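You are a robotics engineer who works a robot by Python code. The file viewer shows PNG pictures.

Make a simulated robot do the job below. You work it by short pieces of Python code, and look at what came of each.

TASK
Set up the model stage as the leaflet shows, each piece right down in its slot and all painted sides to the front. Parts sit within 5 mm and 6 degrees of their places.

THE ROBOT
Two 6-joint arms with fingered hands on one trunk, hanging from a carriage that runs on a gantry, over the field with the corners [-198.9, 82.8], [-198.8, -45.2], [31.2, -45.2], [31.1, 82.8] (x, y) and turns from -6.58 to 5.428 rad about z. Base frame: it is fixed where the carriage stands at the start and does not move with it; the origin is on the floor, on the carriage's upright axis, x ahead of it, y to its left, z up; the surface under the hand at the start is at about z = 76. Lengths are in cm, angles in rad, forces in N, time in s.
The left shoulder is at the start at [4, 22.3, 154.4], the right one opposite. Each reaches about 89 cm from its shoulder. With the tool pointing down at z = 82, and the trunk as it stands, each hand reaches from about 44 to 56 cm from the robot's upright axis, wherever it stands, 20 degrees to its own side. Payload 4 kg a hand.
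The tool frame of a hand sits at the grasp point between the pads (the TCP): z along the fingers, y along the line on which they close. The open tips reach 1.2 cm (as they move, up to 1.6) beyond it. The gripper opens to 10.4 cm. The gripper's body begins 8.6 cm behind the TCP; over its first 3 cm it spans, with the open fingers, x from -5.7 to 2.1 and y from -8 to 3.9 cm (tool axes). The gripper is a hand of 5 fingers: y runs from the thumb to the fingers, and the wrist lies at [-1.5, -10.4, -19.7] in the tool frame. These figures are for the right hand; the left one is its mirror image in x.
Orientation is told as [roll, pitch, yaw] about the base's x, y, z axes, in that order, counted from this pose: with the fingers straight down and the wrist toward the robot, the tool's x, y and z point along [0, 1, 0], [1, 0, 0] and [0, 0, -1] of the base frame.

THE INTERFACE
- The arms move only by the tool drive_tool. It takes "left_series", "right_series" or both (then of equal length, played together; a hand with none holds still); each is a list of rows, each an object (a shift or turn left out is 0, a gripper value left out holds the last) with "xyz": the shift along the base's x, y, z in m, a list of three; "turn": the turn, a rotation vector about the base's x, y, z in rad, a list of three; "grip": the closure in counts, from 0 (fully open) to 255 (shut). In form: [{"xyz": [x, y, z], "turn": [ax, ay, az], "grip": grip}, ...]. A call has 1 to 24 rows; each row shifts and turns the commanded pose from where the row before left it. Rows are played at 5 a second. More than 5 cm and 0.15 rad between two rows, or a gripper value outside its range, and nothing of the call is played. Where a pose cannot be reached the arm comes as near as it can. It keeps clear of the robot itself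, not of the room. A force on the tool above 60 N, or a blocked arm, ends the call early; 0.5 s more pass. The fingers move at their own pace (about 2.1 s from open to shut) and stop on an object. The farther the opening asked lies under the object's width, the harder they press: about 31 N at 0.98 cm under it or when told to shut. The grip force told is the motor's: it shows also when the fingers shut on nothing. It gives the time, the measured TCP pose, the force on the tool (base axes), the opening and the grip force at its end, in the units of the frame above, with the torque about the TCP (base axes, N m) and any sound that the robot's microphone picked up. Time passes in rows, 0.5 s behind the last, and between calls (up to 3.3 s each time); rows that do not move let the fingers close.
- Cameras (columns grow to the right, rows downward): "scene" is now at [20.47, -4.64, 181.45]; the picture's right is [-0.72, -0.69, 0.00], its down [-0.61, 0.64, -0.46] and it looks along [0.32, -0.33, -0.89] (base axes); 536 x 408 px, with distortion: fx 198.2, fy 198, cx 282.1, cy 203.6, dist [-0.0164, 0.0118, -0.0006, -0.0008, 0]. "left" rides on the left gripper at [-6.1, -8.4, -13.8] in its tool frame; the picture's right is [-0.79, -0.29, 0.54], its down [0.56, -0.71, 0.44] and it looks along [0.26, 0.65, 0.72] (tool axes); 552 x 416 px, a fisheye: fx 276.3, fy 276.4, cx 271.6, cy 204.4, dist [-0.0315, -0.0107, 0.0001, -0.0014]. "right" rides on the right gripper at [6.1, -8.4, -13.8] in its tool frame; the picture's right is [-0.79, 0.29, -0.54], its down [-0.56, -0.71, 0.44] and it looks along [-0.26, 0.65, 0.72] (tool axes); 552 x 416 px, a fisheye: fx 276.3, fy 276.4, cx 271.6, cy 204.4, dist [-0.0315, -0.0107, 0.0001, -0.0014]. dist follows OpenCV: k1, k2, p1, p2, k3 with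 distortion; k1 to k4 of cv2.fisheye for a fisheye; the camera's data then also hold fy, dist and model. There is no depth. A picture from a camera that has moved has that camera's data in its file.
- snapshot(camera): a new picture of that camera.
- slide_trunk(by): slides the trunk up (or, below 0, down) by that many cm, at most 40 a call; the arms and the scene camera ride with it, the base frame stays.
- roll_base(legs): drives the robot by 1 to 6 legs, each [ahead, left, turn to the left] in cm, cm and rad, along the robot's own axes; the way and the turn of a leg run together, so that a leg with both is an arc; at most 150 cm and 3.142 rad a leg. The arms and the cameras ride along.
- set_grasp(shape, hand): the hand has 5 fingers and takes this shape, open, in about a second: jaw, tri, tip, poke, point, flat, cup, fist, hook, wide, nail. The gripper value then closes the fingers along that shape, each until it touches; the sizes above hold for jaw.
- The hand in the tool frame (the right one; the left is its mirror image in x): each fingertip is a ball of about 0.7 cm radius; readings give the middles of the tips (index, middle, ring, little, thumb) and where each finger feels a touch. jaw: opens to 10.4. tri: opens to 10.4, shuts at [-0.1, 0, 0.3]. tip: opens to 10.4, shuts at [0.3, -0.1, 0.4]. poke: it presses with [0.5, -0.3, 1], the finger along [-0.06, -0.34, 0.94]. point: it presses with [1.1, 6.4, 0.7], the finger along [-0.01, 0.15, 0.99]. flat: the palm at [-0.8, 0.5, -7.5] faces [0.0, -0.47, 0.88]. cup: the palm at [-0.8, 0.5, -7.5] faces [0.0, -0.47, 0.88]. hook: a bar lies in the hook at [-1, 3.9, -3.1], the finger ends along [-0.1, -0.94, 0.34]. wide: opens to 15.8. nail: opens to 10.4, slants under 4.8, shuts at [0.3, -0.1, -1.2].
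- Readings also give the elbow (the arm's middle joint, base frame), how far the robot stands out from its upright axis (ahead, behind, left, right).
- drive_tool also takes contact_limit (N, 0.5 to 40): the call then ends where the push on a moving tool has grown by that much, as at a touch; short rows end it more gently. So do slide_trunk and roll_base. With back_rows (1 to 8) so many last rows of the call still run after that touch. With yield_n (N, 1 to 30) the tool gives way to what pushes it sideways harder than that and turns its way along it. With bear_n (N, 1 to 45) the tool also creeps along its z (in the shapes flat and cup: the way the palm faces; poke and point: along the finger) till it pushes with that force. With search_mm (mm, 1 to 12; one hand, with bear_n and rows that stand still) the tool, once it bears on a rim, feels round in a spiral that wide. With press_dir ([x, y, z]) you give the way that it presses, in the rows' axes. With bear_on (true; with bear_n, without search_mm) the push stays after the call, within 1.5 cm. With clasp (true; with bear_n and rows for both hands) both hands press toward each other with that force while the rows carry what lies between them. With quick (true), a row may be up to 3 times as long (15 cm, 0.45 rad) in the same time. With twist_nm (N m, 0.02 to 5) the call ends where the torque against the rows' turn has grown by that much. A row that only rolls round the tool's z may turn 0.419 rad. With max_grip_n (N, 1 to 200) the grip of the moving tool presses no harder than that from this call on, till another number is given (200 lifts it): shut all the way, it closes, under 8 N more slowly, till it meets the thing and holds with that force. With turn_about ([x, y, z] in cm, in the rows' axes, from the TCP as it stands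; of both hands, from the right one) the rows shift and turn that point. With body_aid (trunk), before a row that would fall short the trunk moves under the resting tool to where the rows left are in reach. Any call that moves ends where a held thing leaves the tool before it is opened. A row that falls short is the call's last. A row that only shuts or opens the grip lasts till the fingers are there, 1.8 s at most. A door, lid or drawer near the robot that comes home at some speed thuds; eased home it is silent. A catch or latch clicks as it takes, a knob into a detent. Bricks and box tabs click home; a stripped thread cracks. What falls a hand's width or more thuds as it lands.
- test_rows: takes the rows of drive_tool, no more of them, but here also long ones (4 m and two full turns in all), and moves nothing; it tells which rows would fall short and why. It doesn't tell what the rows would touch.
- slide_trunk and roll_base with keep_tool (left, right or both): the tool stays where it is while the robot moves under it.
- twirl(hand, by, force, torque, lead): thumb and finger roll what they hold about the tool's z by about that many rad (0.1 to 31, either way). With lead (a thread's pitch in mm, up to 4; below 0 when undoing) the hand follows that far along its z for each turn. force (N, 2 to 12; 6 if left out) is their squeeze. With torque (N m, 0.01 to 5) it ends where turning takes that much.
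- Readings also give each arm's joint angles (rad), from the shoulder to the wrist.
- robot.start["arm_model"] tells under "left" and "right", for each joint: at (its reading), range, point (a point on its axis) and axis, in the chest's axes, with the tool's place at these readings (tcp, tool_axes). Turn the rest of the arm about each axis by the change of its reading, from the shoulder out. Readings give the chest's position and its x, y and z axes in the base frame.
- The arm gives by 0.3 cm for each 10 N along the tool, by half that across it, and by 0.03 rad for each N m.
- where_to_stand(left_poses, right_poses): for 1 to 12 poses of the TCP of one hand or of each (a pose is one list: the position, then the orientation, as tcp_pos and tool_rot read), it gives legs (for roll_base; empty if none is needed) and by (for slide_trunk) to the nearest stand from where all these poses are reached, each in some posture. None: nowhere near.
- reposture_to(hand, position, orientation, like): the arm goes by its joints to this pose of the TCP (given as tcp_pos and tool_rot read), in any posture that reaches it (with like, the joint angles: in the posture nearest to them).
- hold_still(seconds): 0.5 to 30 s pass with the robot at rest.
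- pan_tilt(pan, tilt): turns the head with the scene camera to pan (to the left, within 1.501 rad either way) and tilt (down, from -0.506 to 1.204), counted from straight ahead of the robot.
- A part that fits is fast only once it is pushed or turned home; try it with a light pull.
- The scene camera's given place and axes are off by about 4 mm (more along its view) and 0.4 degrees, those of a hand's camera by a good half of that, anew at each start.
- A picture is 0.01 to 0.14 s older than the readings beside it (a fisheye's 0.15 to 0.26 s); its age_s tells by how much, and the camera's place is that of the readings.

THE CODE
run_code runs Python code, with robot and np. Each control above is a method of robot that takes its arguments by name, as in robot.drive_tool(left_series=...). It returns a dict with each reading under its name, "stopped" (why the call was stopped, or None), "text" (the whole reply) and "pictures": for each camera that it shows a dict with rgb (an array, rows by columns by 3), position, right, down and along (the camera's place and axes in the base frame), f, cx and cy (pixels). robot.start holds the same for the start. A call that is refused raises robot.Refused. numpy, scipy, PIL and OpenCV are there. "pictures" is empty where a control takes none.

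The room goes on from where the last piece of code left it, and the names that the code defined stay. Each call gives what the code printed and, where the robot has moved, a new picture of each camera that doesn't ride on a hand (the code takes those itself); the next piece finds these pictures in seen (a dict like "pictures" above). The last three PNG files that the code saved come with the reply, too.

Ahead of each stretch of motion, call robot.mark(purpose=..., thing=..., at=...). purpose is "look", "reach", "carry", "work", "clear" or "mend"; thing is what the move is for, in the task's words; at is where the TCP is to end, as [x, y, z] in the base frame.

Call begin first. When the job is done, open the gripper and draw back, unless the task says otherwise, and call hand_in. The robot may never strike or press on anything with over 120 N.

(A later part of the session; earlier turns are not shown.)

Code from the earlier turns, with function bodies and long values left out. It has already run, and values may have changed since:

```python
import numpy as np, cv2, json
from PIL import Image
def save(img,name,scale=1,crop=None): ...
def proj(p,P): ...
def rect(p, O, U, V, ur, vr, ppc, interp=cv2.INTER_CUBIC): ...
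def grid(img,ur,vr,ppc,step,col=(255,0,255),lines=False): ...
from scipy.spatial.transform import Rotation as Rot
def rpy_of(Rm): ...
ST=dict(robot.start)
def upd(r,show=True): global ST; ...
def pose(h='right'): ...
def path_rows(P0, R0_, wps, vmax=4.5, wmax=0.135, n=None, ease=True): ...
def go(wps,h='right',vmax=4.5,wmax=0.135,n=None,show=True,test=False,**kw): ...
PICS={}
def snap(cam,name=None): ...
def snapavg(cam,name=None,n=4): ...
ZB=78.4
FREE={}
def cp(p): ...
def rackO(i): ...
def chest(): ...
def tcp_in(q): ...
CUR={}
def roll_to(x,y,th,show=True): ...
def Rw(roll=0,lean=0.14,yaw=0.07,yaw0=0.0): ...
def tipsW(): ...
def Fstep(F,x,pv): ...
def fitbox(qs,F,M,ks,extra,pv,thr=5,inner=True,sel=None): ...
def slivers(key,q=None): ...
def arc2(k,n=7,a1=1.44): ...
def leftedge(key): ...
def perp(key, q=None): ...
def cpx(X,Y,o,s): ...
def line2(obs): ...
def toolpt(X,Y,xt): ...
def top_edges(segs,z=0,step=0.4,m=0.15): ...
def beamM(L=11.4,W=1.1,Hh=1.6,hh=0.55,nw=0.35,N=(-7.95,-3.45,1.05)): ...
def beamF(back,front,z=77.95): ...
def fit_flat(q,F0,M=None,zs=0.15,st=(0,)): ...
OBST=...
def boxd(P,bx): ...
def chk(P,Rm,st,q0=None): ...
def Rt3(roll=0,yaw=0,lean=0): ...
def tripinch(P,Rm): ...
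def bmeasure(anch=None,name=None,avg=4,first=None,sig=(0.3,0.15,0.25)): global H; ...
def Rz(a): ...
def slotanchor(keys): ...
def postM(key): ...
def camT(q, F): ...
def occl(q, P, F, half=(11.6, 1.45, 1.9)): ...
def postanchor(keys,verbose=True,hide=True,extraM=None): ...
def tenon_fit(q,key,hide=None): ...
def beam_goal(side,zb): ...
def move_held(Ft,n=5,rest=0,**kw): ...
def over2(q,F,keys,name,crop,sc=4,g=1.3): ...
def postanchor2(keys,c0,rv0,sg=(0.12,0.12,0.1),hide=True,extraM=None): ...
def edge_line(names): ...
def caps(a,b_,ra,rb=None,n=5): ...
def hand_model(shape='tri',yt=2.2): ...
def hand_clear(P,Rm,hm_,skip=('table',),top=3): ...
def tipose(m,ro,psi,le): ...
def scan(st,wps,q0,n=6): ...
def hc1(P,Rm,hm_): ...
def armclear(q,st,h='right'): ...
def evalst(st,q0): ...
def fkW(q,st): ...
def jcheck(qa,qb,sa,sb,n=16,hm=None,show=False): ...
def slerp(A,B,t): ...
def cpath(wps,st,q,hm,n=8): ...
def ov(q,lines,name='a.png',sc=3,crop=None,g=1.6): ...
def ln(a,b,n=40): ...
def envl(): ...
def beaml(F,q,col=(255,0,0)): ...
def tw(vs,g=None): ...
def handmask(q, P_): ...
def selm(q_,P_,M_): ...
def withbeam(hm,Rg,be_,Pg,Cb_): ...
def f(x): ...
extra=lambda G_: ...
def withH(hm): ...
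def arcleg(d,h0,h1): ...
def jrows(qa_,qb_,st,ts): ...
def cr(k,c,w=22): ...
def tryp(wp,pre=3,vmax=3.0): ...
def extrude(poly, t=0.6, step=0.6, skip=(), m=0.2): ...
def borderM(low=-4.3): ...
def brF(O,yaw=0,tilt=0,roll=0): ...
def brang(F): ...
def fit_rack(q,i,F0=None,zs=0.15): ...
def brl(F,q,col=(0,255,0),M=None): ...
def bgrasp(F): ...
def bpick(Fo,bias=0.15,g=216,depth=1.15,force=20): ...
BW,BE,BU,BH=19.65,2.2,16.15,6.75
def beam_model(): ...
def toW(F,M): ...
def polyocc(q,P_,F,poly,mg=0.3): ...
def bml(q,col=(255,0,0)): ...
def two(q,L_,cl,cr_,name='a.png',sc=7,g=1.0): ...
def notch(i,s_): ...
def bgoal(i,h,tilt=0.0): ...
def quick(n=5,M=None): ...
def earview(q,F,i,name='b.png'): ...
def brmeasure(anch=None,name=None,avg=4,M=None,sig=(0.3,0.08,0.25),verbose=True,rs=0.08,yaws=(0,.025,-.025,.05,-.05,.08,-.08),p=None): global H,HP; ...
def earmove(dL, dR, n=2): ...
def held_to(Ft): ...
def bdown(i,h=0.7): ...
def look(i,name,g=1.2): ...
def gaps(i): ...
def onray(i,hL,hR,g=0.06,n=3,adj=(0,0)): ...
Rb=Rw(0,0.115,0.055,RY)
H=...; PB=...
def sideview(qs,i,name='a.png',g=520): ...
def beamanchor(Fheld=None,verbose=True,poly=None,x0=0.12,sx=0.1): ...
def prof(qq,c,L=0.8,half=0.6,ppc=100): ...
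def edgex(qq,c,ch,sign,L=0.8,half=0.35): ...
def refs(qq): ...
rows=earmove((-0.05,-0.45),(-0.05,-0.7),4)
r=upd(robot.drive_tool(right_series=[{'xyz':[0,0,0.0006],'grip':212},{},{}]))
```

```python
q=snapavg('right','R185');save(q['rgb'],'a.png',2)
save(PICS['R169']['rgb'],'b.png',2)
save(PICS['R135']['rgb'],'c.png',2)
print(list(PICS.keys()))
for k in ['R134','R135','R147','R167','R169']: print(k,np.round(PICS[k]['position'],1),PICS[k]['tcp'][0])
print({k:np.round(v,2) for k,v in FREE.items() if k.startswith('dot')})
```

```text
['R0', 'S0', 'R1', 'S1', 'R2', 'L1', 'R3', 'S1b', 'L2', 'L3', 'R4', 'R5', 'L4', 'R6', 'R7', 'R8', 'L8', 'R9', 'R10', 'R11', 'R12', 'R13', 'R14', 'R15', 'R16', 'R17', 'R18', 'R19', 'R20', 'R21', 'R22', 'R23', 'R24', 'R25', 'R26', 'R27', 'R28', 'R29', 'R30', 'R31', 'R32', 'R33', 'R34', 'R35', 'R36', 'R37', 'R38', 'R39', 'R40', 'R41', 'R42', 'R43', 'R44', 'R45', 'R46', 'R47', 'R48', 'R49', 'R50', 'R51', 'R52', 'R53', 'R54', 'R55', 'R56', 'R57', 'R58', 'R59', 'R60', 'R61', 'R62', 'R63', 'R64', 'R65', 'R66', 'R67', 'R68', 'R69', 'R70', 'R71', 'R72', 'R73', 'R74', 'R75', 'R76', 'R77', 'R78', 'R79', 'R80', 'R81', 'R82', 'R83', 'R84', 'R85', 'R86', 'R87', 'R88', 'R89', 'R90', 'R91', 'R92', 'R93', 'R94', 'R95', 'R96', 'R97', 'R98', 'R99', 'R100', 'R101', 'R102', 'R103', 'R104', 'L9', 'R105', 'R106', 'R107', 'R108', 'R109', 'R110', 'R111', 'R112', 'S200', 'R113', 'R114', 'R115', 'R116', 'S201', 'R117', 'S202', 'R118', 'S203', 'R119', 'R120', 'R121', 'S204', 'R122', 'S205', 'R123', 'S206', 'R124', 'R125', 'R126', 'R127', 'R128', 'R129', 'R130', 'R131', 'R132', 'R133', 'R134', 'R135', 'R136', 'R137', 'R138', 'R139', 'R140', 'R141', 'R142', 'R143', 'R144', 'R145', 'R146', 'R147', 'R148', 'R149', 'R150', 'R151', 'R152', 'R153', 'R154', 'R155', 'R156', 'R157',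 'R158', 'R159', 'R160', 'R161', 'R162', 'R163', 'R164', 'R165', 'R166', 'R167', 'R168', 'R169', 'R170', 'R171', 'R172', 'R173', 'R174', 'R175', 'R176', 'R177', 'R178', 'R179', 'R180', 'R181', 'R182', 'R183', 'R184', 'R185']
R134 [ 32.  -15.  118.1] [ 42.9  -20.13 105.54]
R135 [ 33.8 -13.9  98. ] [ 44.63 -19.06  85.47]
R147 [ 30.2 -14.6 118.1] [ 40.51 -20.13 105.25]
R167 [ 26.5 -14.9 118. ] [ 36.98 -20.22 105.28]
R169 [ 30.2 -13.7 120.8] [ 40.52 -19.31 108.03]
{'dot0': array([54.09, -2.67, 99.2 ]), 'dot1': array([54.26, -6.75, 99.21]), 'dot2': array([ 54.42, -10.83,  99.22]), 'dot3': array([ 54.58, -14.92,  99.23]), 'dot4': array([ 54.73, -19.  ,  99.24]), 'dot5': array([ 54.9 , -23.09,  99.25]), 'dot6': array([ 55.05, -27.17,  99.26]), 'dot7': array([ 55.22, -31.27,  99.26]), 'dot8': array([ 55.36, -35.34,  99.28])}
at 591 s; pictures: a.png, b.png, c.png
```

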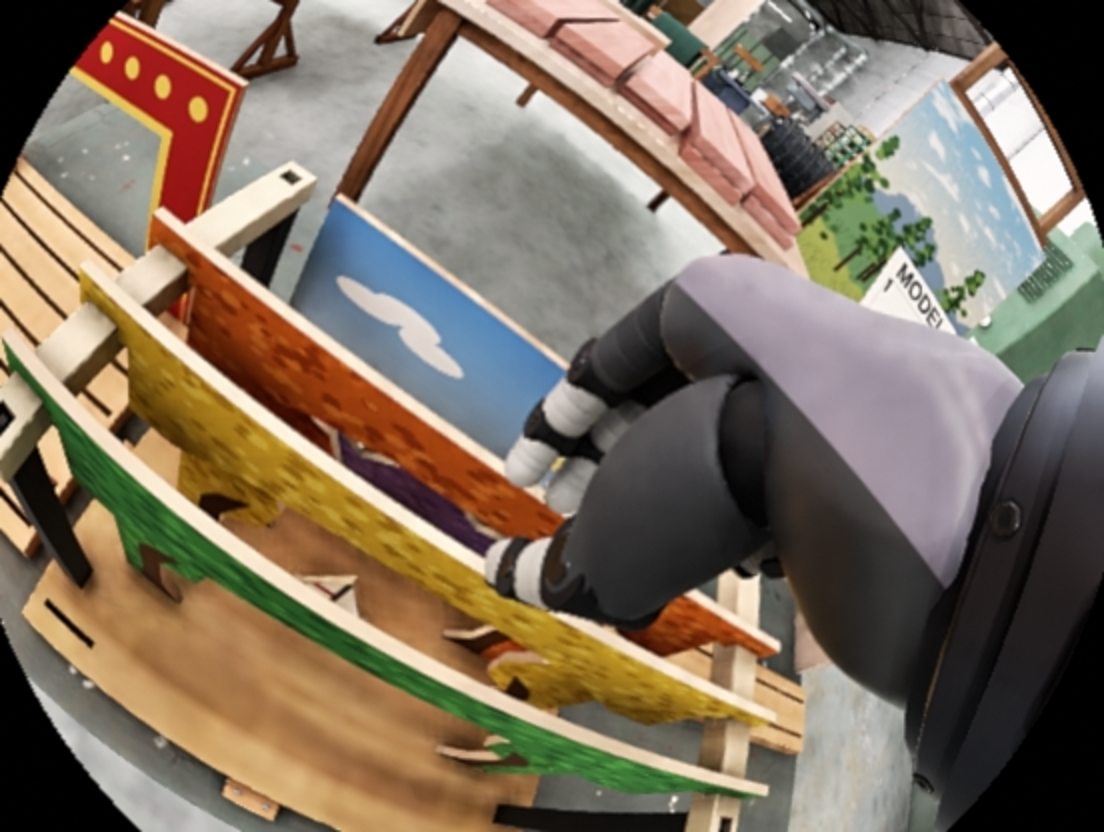

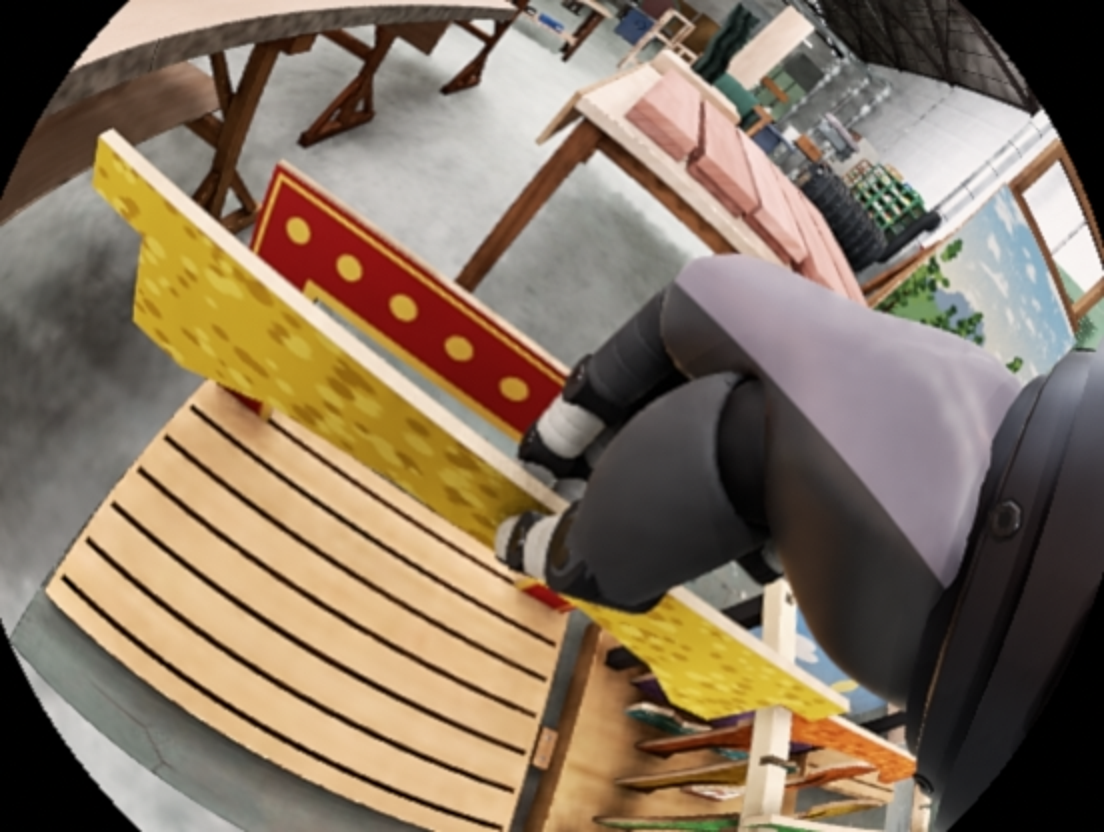

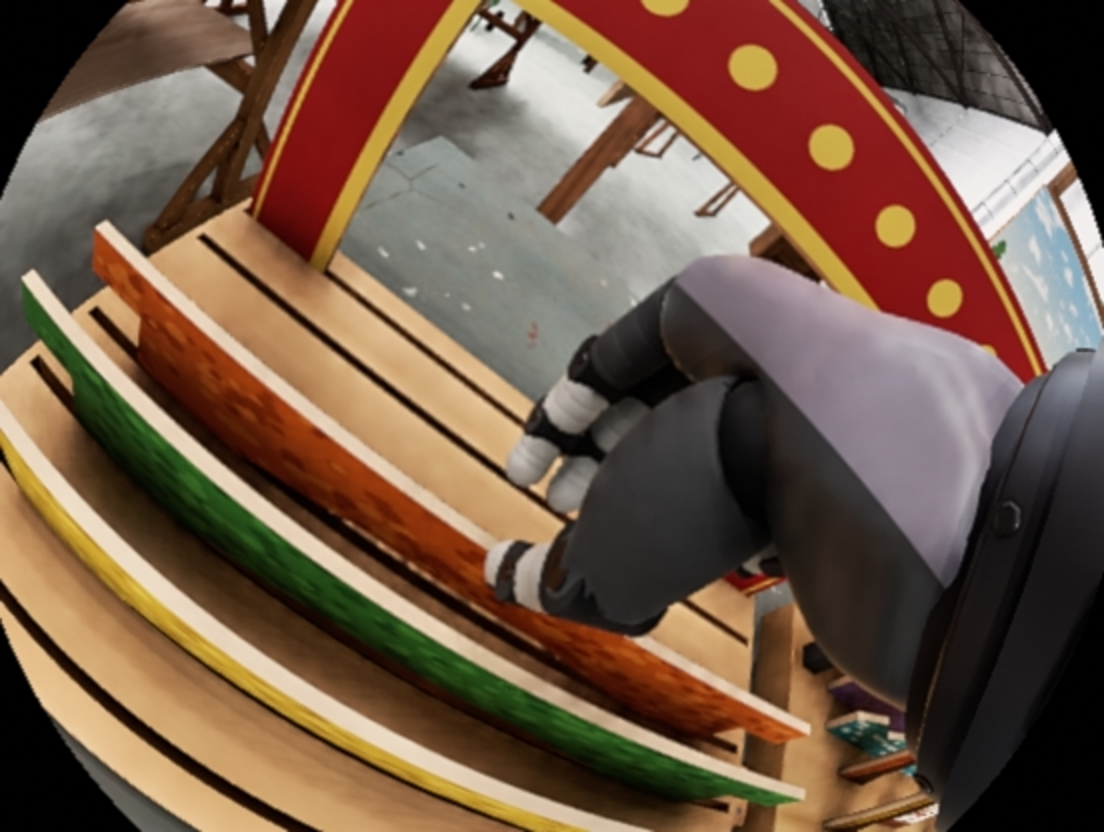

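```python
print(H,PB,BE,Rb,rackO(6))
```

```text
(array([-0.269, -0.022, -1.163]), array([[-1.001, -0.024, -0.01 ],
       [-0.024,  0.997,  0.078],
       [ 0.008,  0.078, -0.996]])) [ 0.  -0.  -1.6] 2.2 [[-0.092  0.989  0.114]
 [ 0.996  0.091  0.011]
 [ 0.     0.115 -0.993]] [ 56.158 -18.934   0.   ]
at 591 s; pictures: none, as the robot has not moved
```

```python
d4=FREE['dot4'];foot=np.array([56.16-0.35,-18.95,78.35])
Z=(d4-foot);Z[1]=Z[1];Z/=np.linalg.norm(Z)
X=FREE['dot8']-FREE['dot0'];X/=np.linalg.norm(X);Z=Z-X*(Z@X);Z/=np.linalg.norm(Z)
print(X,Z)
ims=[]
for k in ['R134','R135','R147','R167']:
    q=cp(PICS[k]);im=rect(q,d4,X,Z,(-22,22),(-24,5),18);ims.append(grid(im,(-22,22),(-24,5),18,2,col=(0,255,255)))
Image.fromarray(np.vstack([np.hstack(ims[:2]),np.hstack(ims[2:])])).save('a.png')
```

```text
[ 0.039 -0.999  0.002] [-0.052  0.     0.999]
at 591 s; pictures: a.png
```

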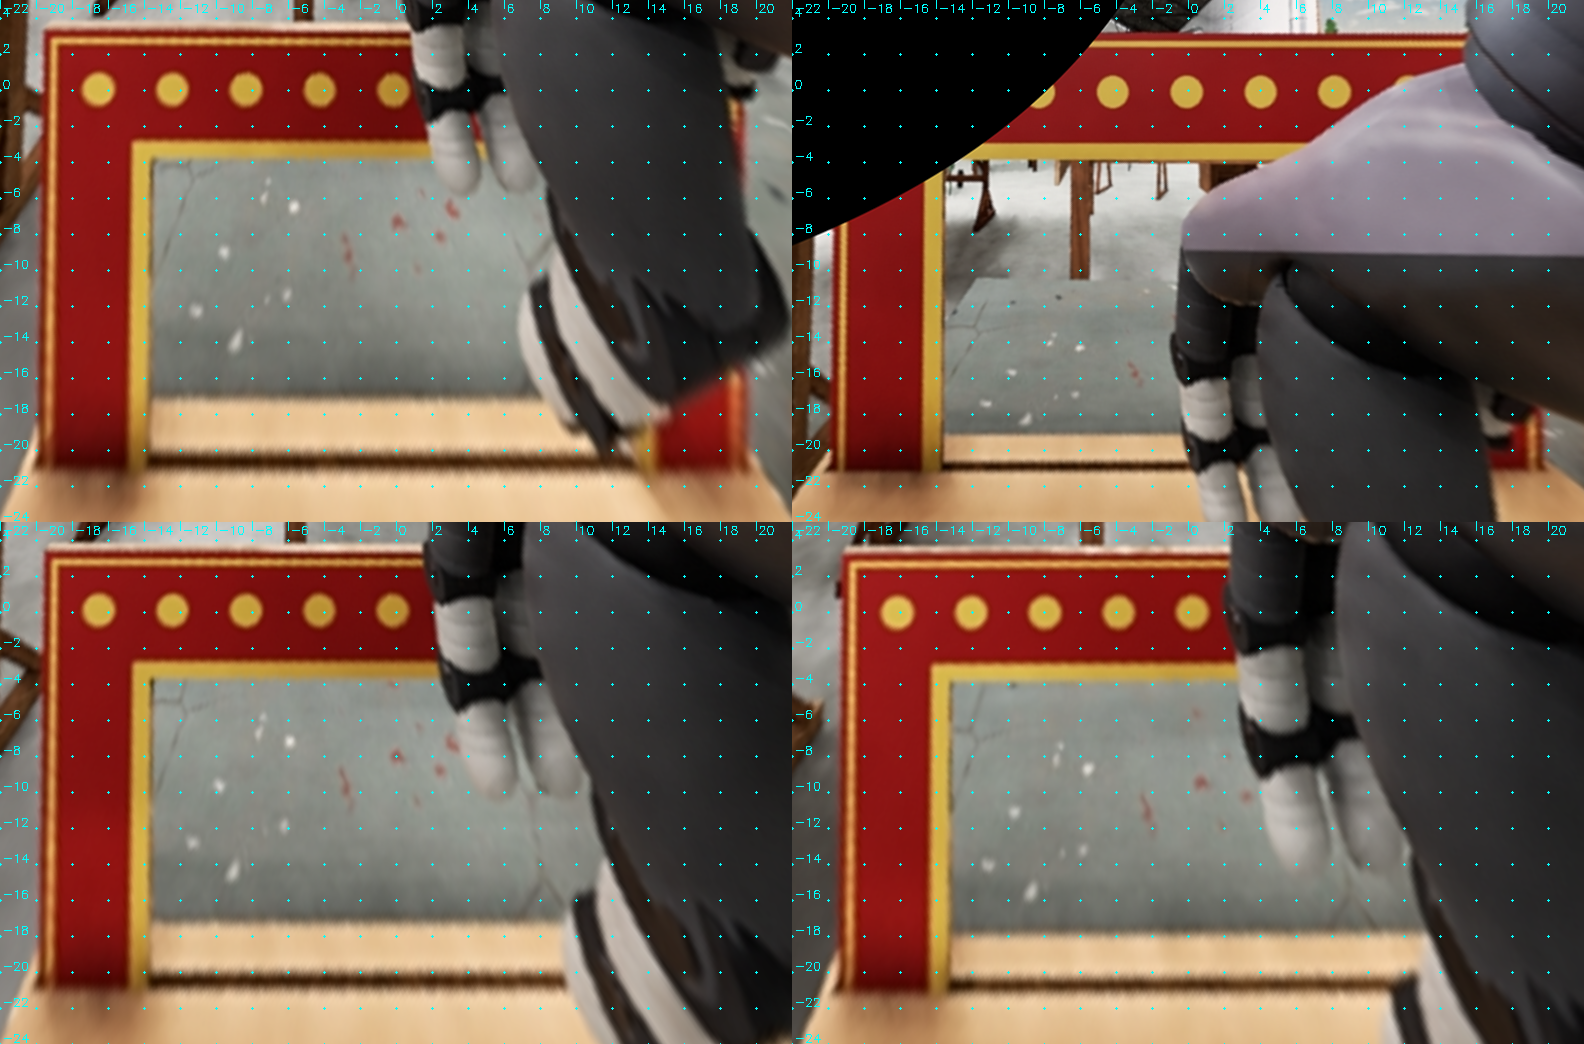

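```python
print(OBST if len(str(OBST))<2500 else str(OBST)[:2500])
print(chest(),ST['robot x, y, heading'])
```

```text
{'BR': ([52.9, -81.8, 76], [54.8, -79.9, 100]), 'FR': ([32.9, -81.7, 76], [34.8, -79.8, 100]), 'BL': ([52.9, -46.2, 76], [54.8, -44.3, 100]), 'FL': ([32.9, -46.1, 76], [34.8, -44.2, 100]), 'sky': ([55.7, -78.5, 76], [56.5, -47.5, 99.6]), 'trees': ([37, -78.2, 76], [46.7, -47.8, 95.4]), 'plate': ([63.1, -129, 90.3], [84, -83, 92.1]), 'panel': ([64, -86, 76], [84, -84.3, 90.3]), 'leaf1': ([64.5, -129, 92], [84, -82.5, 100]), 'leaf2': ([68, -129, 100], [84, -82.5, 110]), 'leaf3': ([72, -129, 110], [84, -82.5, 122]), 'rack': ([50.3, -125.5, 76], [60.8, -86, 78.35]), 'pros': ([54.5, -38.6, 76], [56.6, 0.6, 102.3]), 'table': ([24, -128, 70], [84, 2, 76.35]), 'beamL': ([32.5, -46.4, 98.5], [55.2, -44, 100.2]), 'beamR': ([32.5, -82, 98.5], [55.2, -79.6, 100.2])}
(array([-13.2 , -39.78, 141.06]), np.float64(-0.0019999973333397333)) [-13.11, -39.76, -0.001]
at 591 s; pictures: none, as the robot has not moved
```

```python
pl=snap('left','L10');save(pl['rgb'],'a.png',1.6)
print(np.round(pl['position'],1),np.round(pl['along'],2),ST['left_tcp_pos'],ST['left_tool_rot'])
q=cp(PICS['R185']);P,Rm=pose()
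# virtual view at placing pose
for Pt in ([30.3,-63,104.6],[30.3,-63,102.8]):
    d=np.array(Pt)-P;qq=dict(q);qq['position']=q['position']+d
    pts=np.array([[30.3,-46.5+s,ZB] for s in(2.3,-2.3)]+[[30.3,-79.5+s,ZB] for s in(2.3,-2.3)])
    print(proj(qq,pts).round(1).tolist(),qq['position'].round(1))
L=[(np.array([[30.3+a,y+s,ZB] for s in np.linspace(-2.3,2.3,12) for a in(-.35,.35) for y in(-46.5,-79.5)])-d,(255,0,0))]
ov(q,L,'b.png',2)
```

```text
[  9.4 -15.  113. ] [ 1.   -0.02  0.02] [26.25, -13.03, 110.55] [0.172, -0.82, -0.405]
[[57.2, 241.4], [80.3, 261.7], [246.6, 362.8], [270.1, 372.3]] [ 20.  -57.1 117.5]
[[56.2, 236.1], [80.1, 257.2], [252.8, 362.2], [276.8, 371.9]] [ 20.  -57.1 115.7]
at 591 s; pictures: a.png, b.png
```

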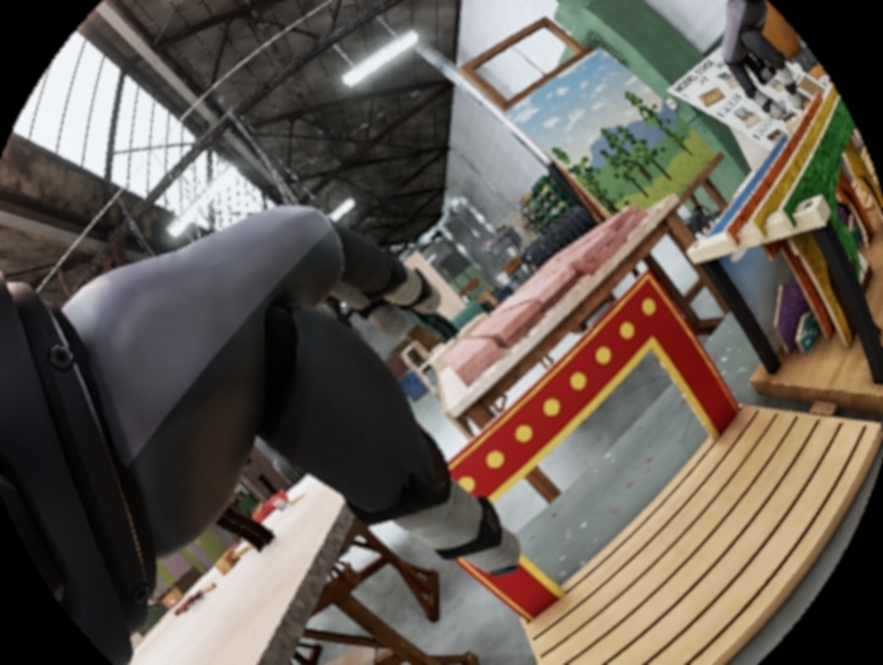

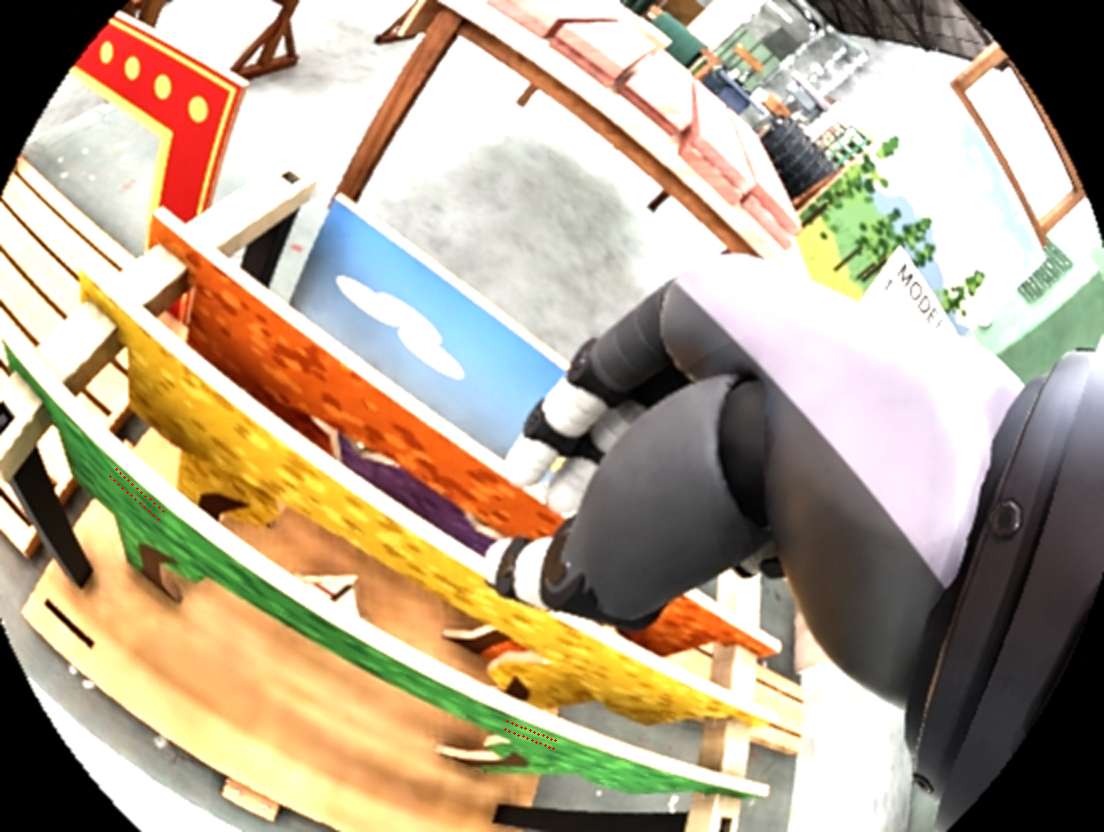

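```python
PW=19.5;PI_=13.55;PHB=24.0;PTOP=7.0;PTW=2.2;PTAB=1.5
def prpoly(hb=None):
    hb=hb or PHB
    return np.array([(-PW,0),(-PW,-hb),(-16.5-PTW,-hb),(-16.5-PTW,-hb-PTAB),(-16.5+PTW,-hb-PTAB),(-16.5+PTW,-hb),(-PI_,-hb),(-PI_,-PTOP),(PI_,-PTOP),(PI_,-hb),(16.5-PTW,-hb),(16.5-PTW,-hb-PTAB),(16.5+PTW,-hb-PTAB),(16.5+PTW,-hb),(PW,-hb),(PW,0)],np.float32)
def paint(a,b_,step=0.7,m=0.3):
    a,b_=np.array(a,float),np.array(b_,float);d=b_-a;L=np.linalg.norm(d);d/=L
    return np.array([np.r_[a[0]+s*d[0],-0.3,a[1]+s*d[1],d[0],0,d[1],0,-1,0,0,-1,0] for s in np.linspace(m,L-m,max(2,int(L/step)))])
def circ(u,z,r,n=10):
    return np.array([np.r_[u+r*np.cos(t),-0.3,z+r*np.sin(t),-np.sin(t),0,np.cos(t),0,-1,0,0,-1,0] for t in np.arange(n)*2*np.pi/n])
# high resolution rectifications for the paint
ims=[]
for k,ur,vr in [('R135',(-21,-11),(-23,-13)),('R135',(-7,3),(-5.5,4.5)),('R147',(-21,-11),(-5.5,4.5))]:
    q=cp(PICS[k]);im=rect(q,d4,X,Z,ur,vr,50);ims.append(grid(im,ur,vr,50,0.5 if False else 1,col=(0,255,255)))
Image.fromarray(np.hstack(ims)).save('a.png')
```

```text
at 591 s; pictures: a.png
```

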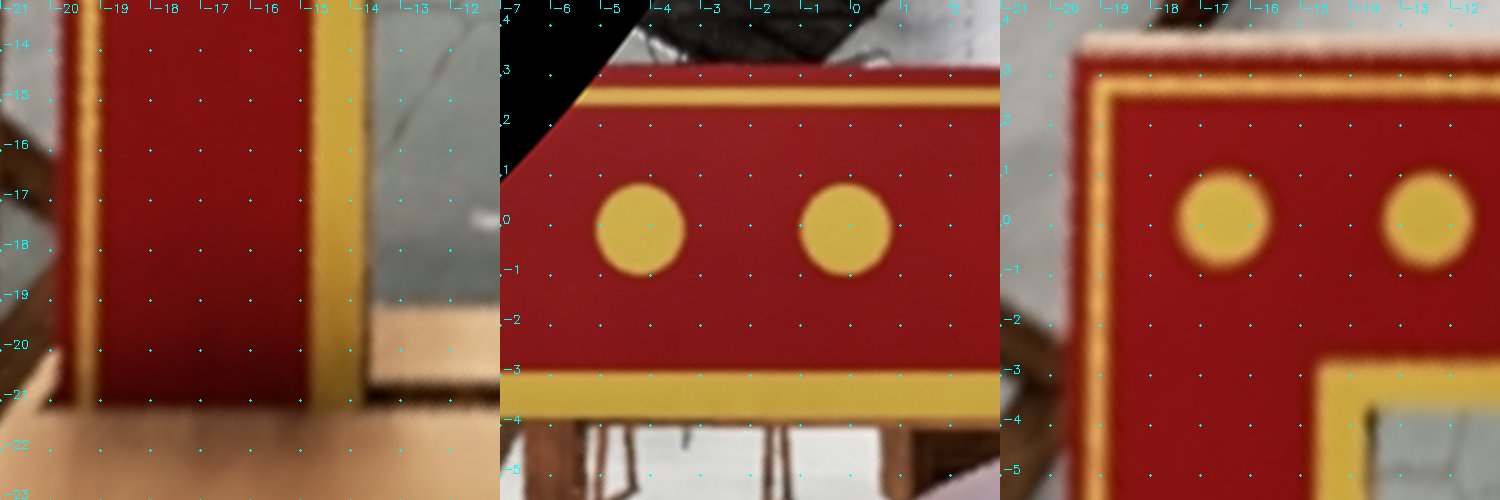

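```python
PW=19.47;PI_=13.5;PTOP=7.05;PDZ=3.27;PB1=14.5;PB2=6.1
def prM(feet=True,zmin=None,thin=False):
    poly=prpoly();skip=[0,14] +([] if feet else [1,2,3,4,5,9,10,11,12,13])
    M=[extrude(poly,skip=skip,step=0.8)]
    zb=-PHB+0.3
    M+=[paint((-PB1,zb),(-PB1,-PB2)),paint((-PB1,-PB2),(PB1,-PB2)),paint((PB1,-PB2),(PB1,zb))]+[circ(4.09*i,-PDZ,0.9) for i in range(-4,5)]
    if thin:
        for o in(0.405,0.755):
            for s in(-1,1): M.append(paint((s*(PW-o),zb),(s*(PW-o),-1.2)))
    M=np.vstack(M)
    return M if zmin is None else M[M[:,2]>zmin]
def prl(F,poly=None,col=(0,255,0)):
    poly=prpoly() if poly is None else poly;pts=[]
    for a,b_ in zip(poly,np.roll(poly,-1,0)):
        for t in np.linspace(0,1,max(3,int(np.linalg.norm(b_-a)/0.5))):
            v=a+(b_-a)*t;pts.append([v[0],-0.3,v[1]])
    pts+= [[4.09*i,-0.3,-PDZ] for i in range(-4,5)]
    return [(F[0]+np.array(pts)@F[1].T,col)]
MPR0=prM(False,-23.5)
F0=brF(d4+Z*PDZ+np.array([0.3,0,0]),0.039,0.052,0.0)
print(F0[0],brang(F0))
HP=hand_model('tri',1.6)
for k in ['R134','R135','R147','R167','R185']:
    q=cp(PICS[k]);q['raw']=PICS[k]
    extra=lambda G_:np.r_[(G_[0]-F0[0])/0.5,(brang(G_)-brang(F0))/np.array([.01,.02,.005])]
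    o=fitbox([q],F0,MPR0,(4,3,2,2),extra,np.zeros(3),thr=8,sel=lambda q_,P_,M_:~handmask(q_,P_))
    print(k,o[0][0].round(2),brang(o[0]).round(4),round(o[1]),round(o[2],2),o[3])
    if k=='R147': ov(q,prl(o[0]),'a.png',2,g=1.0)
    if k=='R185': ov(q,prl(o[0]),'b.png',5,crop=(0,0,200,180),g=1.0)
```

```text
[ 54.866 -19.002 102.505] [0.039 0.052 0.   ]
R134 [ 54.92 -18.78 102.52] [ 0.031  0.033 -0.001] 124 0.23 203
R135 [ 54.82 -18.84 102.43] [ 0.033  0.042 -0.   ] 101 0.2 161
R147 [ 55.07 -18.74 102.49] [ 0.031  0.029 -0.002] 119 0.24 196
R167 [ 54.98 -19.16 102.5 ] [ 0.032  0.031 -0.005] 125 0.23 203
R185 [ 54.89 -18.67 102.48] [ 0.043  0.035 -0.001] 86 0.14 110
at 591 s; pictures: a.png, b.png
```

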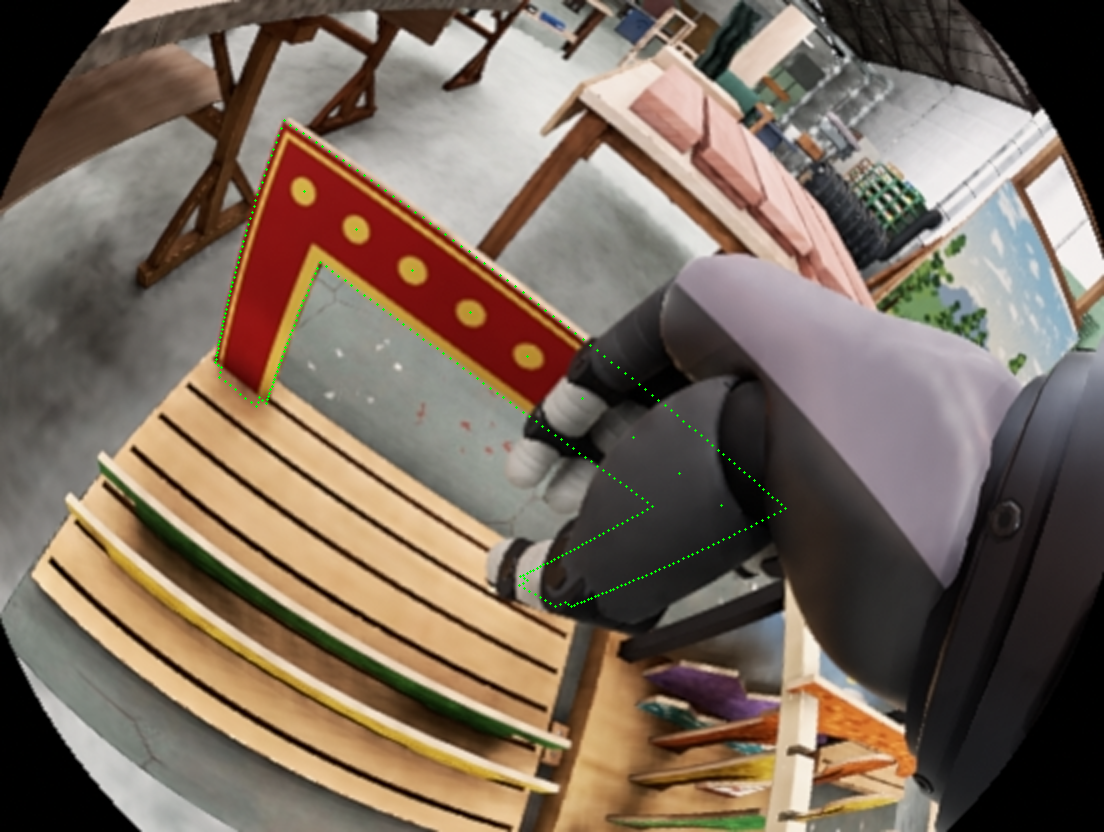

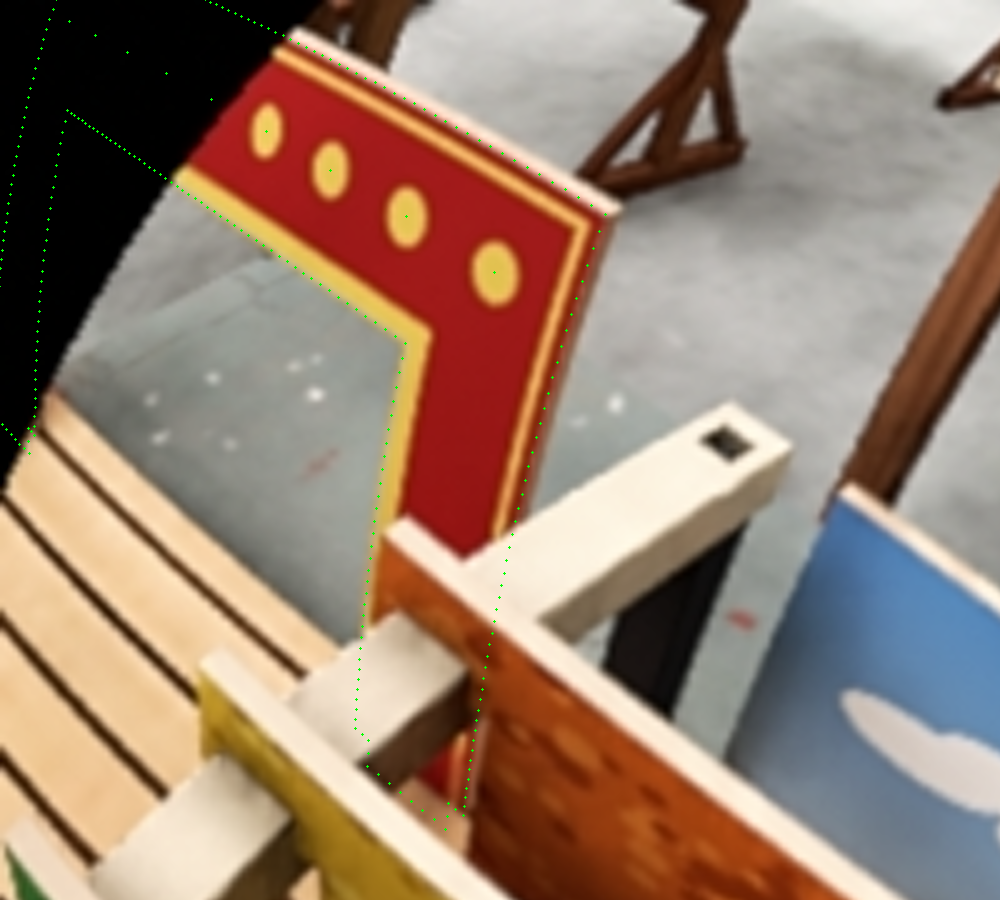

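```python
P,Rm=pose();m=tripinch(P,Rm);print(m-P)
robot.mark(purpose='reach',thing='proscenium',at=[54.95,-18.9,101.2])
d=np.array([54.95,-18.85])-m[:2];c_,h_=chest()
r=roll_to(c_[0]+d[0],c_[1]+d[1],h_)
p=snapavg('right','R186');q=cp(p);q['raw']=p
F0=brF([54.92,-18.85,102.5],0.034,0.035,0.0)
extra=lambda G_:np.r_[(G_[0]-F0[0])/np.array([.5,.5,.15]),(brang(G_)-brang(F0))/np.array([.01,.02,.005])]
o=max((fitbox([q],(F0[0]+[dx,dy,0],F0[1]),MPR0,(4,3,2,2),extra,np.zeros(3),thr=8,sel=lambda q_,P_,M_:~handmask(q_,P_)) for dx in(-.3,0,.3) for dy in(-.3,.3)),key=lambda o:o[1])
Fo=o[0];print(Fo[0].round(2),brang(Fo).round(4),round(o[1]),round(o[2],2),o[3]);ov(q,prl(Fo),'a.png',2,g=1.0)
print(((tipsW()[[0,1,4]]-Fo[0])@Fo[1]).round(2))
```

```text
[-0.043 -0.038 -0.404]
t 594.3 stopped None | R [54.92, -18.66, 105.49] [-0.013, -0.109, 0.027] F [-0.6, 0.6, -0.3] T [0.01, 0.03, 0.0] w 1.51 gf 0.2 | base [1.15, 4.3, -0.007]
[ 54.9  -19.29 102.58] [0.042 0.039 0.001] 241 0.17 331
[[-1.26  1.77  2.6 ]
 [ 0.33  1.76  2.67]
 [-0.72 -1.57  2.37]]
at 594 s; pictures: scene, a.png
```

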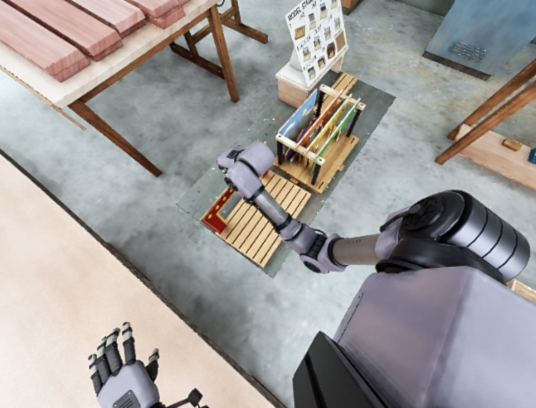

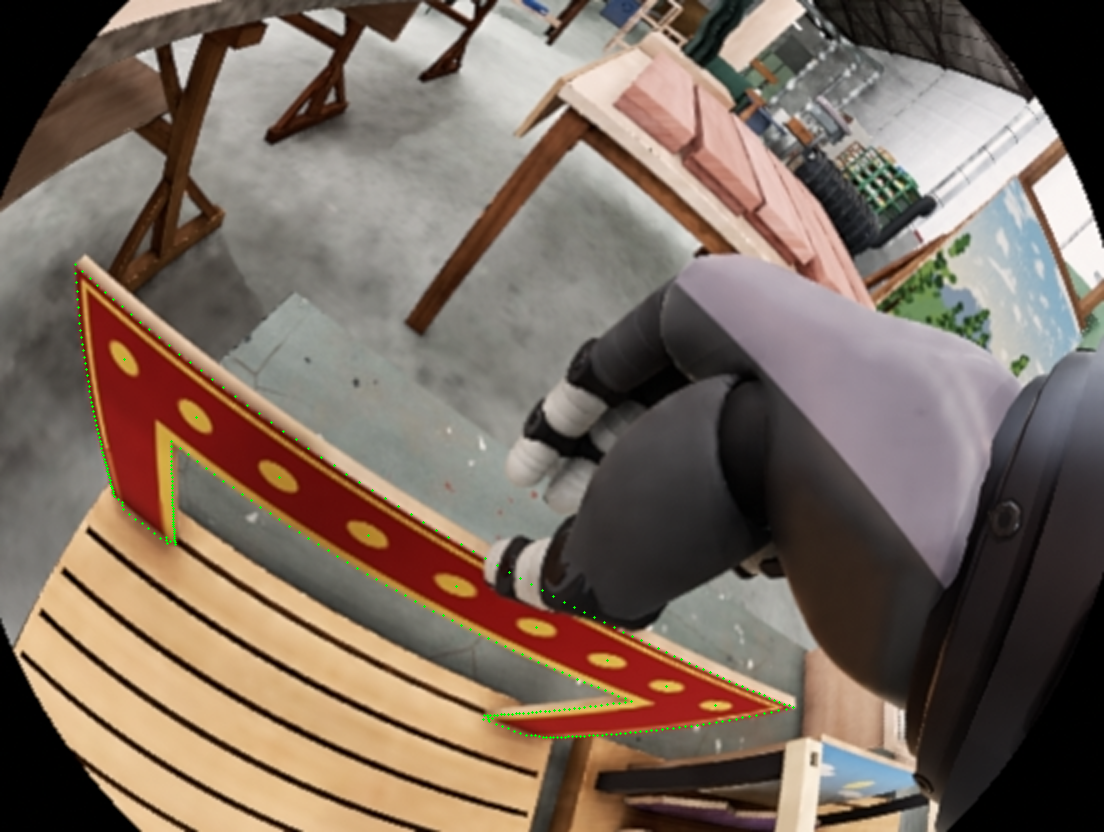

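```python
Rb=Rw(0,0.125,0.024,0.042);print(rpy_of(Rb))
P,Rm=pose();t=np.array(ST['right_fingertips']);off=Rb@((t[0]+t[1])/4+t[4]/2)
G=Fo[0]+Fo[1]@np.array([0,0,-1.65])-off;print(G,off)
robot.mark(purpose='reach',thing='proscenium',at=[float(v) for v in G.round(1)])
bias=0.03
rows=path_rows(P,Rm,[(G+[bias,0,2.7],Rb,212)],n=2)+path_rows(G+[bias,0,2.7],Rb,[(G+[bias,0,0],Rb)],n=4)
print(robot.test_rows(right_series=rows+[{'xyz':[0,0,0.045]}])['text'])
ST.pop('right_touch',None)
r=upd(robot.drive_tool(right_series=rows,contact_limit=2.5));print(((tipsW()[[0,1,4]]-Fo[0])@Fo[1]).round(2))
```

```text
[ 0.    -0.125  0.066]
[ 54.998 -19.249 101.338] [-0.035 -0.035 -0.405]
every row is in reach
right fingertips at the last pose, as now bent (base frame): [[56.6, -18.3, 105.6], [56.7, -20.0, 105.6], [53.8, -21.8, 111.3], [53.5, -23.5, 111.8], [53.4, -19.3, 105.2]]
t 596.5 stopped None | R [55.01, -19.09, 101.27] [0.0, -0.125, 0.06] F [0.1, 0.1, 0.0] T [-0.01, -0.03, 0.02] w 1.51 gf 0.0 | base [1.17, 4.34, -0.007]
   extra {"right joints allow a turn about the tool's z of": [0.175, -1.745]}
[[-0.88  1.66 -1.59]
 [ 0.71  1.7  -1.54]
 [-0.23 -1.65 -1.88]]
at 597 s; pictures: scene
```

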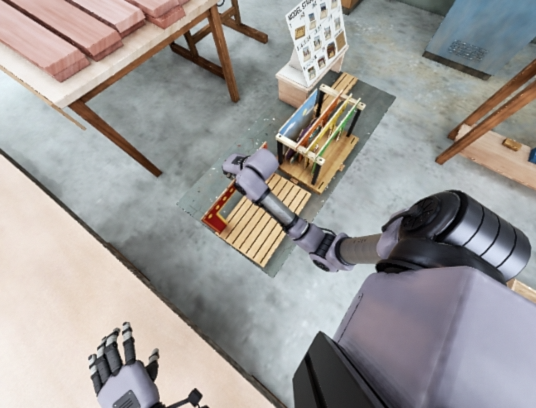

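```python
r=upd(robot.drive_tool(right_series=[{'grip':255,'xyz':[0,-0.001,0]},{},{},{}],max_grip_n=5));print(((tipsW()[[0,1,4]]-Fo[0])@Fo[1]).round(2))
PBP=np.array([0,0,-1.7])
def prmeasure(anch=None,name=None,avg=4,M=None,sig=(0.3,0.08,0.25),verbose=True,rs=0.05,p=None,F0=None,sel2=None):
    global H,HP
    M=MPR if M is None else M;HP=hand_model('tri',0.8)
    p=p or snapavg('right',name,avg);q=cp(p);q['raw']=p;P,Rm=tcp_in(q);m=tripinch(P,Rm)
    if F0 is None: F0=(P+Rm@H[0],Rm@H[1])
    extra=lambda G_:np.r_[(G_[1].T@(m-G_[0])-PBP)/np.array(sig),Rot.from_matrix(G_[1]@F0[1].T).as_rotvec()/rs]
    st_=[Fstep(F0,np.r_[0,0,0,v],PBP) for v in[(0,0,0),(0,0,.025),(0,0,-.025),(.02,0,0),(-.02,0,0),(0,.025,0),(0,-.025,0),(0,.05,0),(0,-.05,0)]]
    sel=lambda q_,P_,M_:~handmask(q_,P_)&(True if sel2 is None else sel2(q_,P_,M_))
    o=max((fitbox([q],G_,M,(5,3,2,2),extra,PBP,thr=8,sel=sel) for G_ in st_),key=lambda o:o[1]);F=o[0]
    H=(Rm.T@(F[0]-P),Rm.T@F[1])
    if anch: q=anch(p);q['raw']=p;P,Rm=tcp_in(q);m=tripinch(P,Rm);F=(P+Rm@H[0],Rm@H[1])
    CUR.update(q=q,F=F,P=P,R=Rm,p=p)
    e=F[0]+np.array([[-16.5,0,-PHB-PTAB],[16.5,0,-PHB-PTAB]])@F[1].T
    if verbose: print('pros n',o[3],'score',round(o[1]),'med',round(float(o[2]),2),'top',F[0].round(2),'feet',e.round(2).tolist(),'yaw,tilt,roll',brang(F).round(4),'pinch',(F[1].T@(m-F[0])).round(2),'yaw in hand',round(float(brang(F)[0]-rpy_of(Rm)[2]),3))
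    return F
MPR=MPR0
F=prmeasure(None,'R187',F0=Fo);ov(CUR['q'],prl(F),'a.png',2,g=1.0)
```

```text
t 598.1 stopped None | R [55.1, -19.16, 101.48] [0.002, -0.125, 0.06] F [0.5, -0.8, 0.6] T [0.01, -0.02, 0.0] w 0.0 gf 4.6 | base [1.17, 4.34, -0.007]
   extra {'left_mean force': [-0.32, -0.35, -0.27], 'right_mean force': [0.2, 0.2, 0.01], 'right_touch': [[0.64, 0.25, 0.4], [-0.96, 0.12, 0.26], None, None, [-0.05, -0.4, 0.38]], "right joints allow a turn about the tool's z of": [0.175, -1.745]}
[[-0.81  1.01 -1.58]
 [ 0.85  0.94 -1.41]
 [-0.09 -0.66 -1.45]]
pros n 303 score 215 med 0.18 top [ 55.1  -19.03 102.5 ] feet [[55.41, -2.48, 77.03], [56.78, -35.45, 77.0]] yaw,tilt,roll [0.041 0.039 0.001] pinch [ 0.21 -0.05 -1.38] yaw in hand -0.019
at 598 s; pictures: scene, a.png
```

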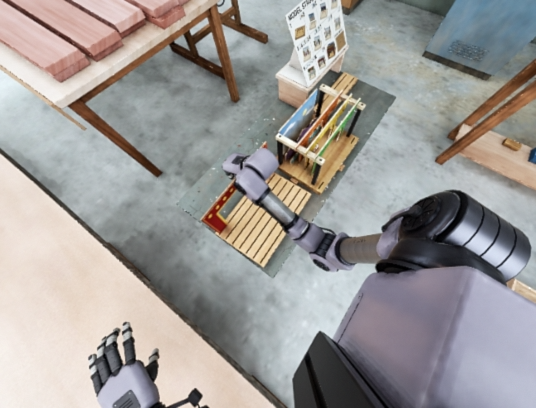

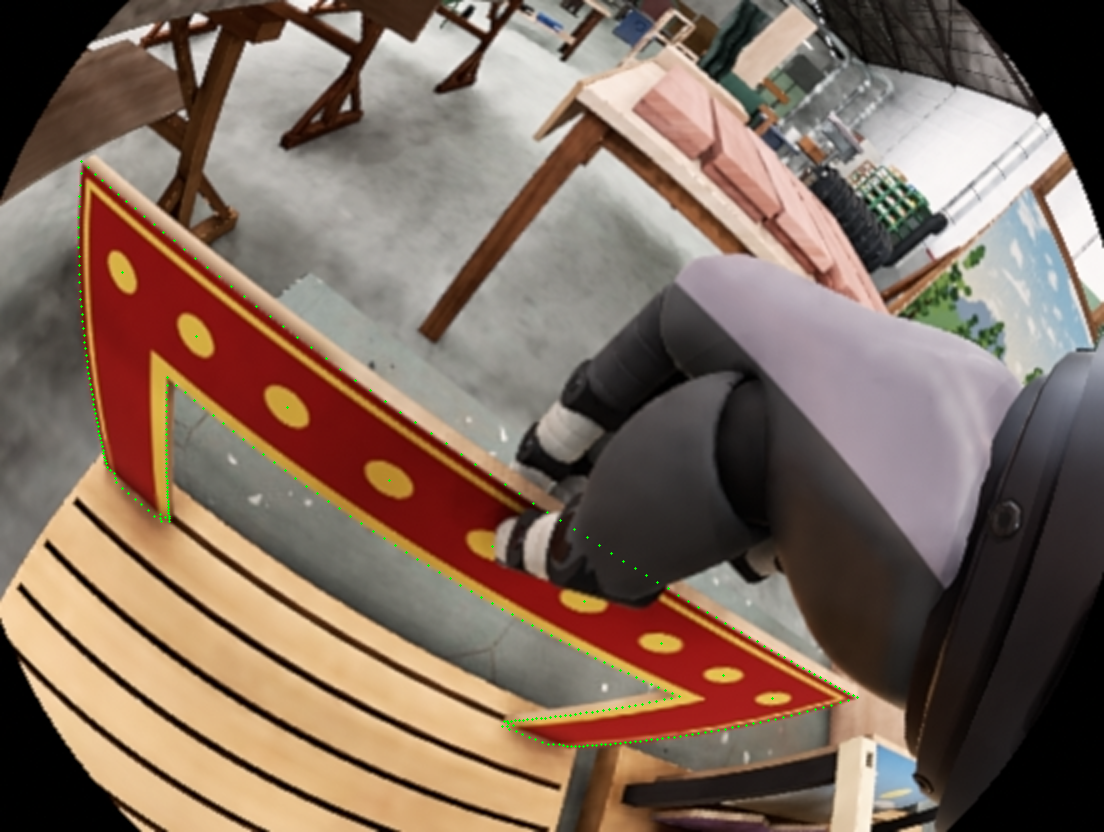

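```python
robot.mark(purpose='carry',thing='proscenium',at=[30.3,-63.0,102.9])
rows=[{'xyz':[-0.039*w/100,0,w/100]} for w in(0.3,0.6,0.8,0.9,0.9,0.8,0.5,0.2)]+[{},{}]
r=upd(robot.drive_tool(right_series=rows,contact_limit=5))
F=prmeasure(None,'R188');q=CUR['q'];ov(q,prl(F),'a.png',2,g=1.0)
def prface(q,F,ur,vr,ppc,y=-0.3): return grid(rect(q,F[0]+F[1][:,1]*y,F[1][:,0],F[1][:,2],ur,vr,ppc),ur,vr,ppc,1,col=(0,255,255))
Image.fromarray(np.hstack([prface(q,F,(-21,-12),(-29,-19),70),prface(q,F,(12,21),(-29,-19),70)])).save('b.png')
pl=snapavg('left','L11');save(pl['rgb'],'c.png',2)
```

```text
t 599.9 stopped stopped in row 5 (right hand): the held thing left the tool; the commanded pose is now the measured one | R [54.94, -19.3, 103.59] [0.0, -0.125, 0.06] F [-0.6, -0.1, 0.6] T [0.03, 0.0, 0.01] w 0.0 gf 5.5 | base [1.17, 4.34, -0.007]
   extra {"right joints allow a turn about the tool's z of": [0.175, -1.571], 'stopped in row 5 (right hand)': 'the held thing left the tool; the commanded pose is now the measured one'}
pros n 162 score 92 med 0.18 top [ 54.9  -18.94 104.61] feet [[55.41, -2.36, 79.16], [56.53, -35.34, 79.09]] yaw,tilt,roll [0.034 0.042 0.002] pinch [ 0.43  0.03 -1.27] yaw in hand -0.026
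at 600 s; pictures: scene, a.png, b.png, c.png
```

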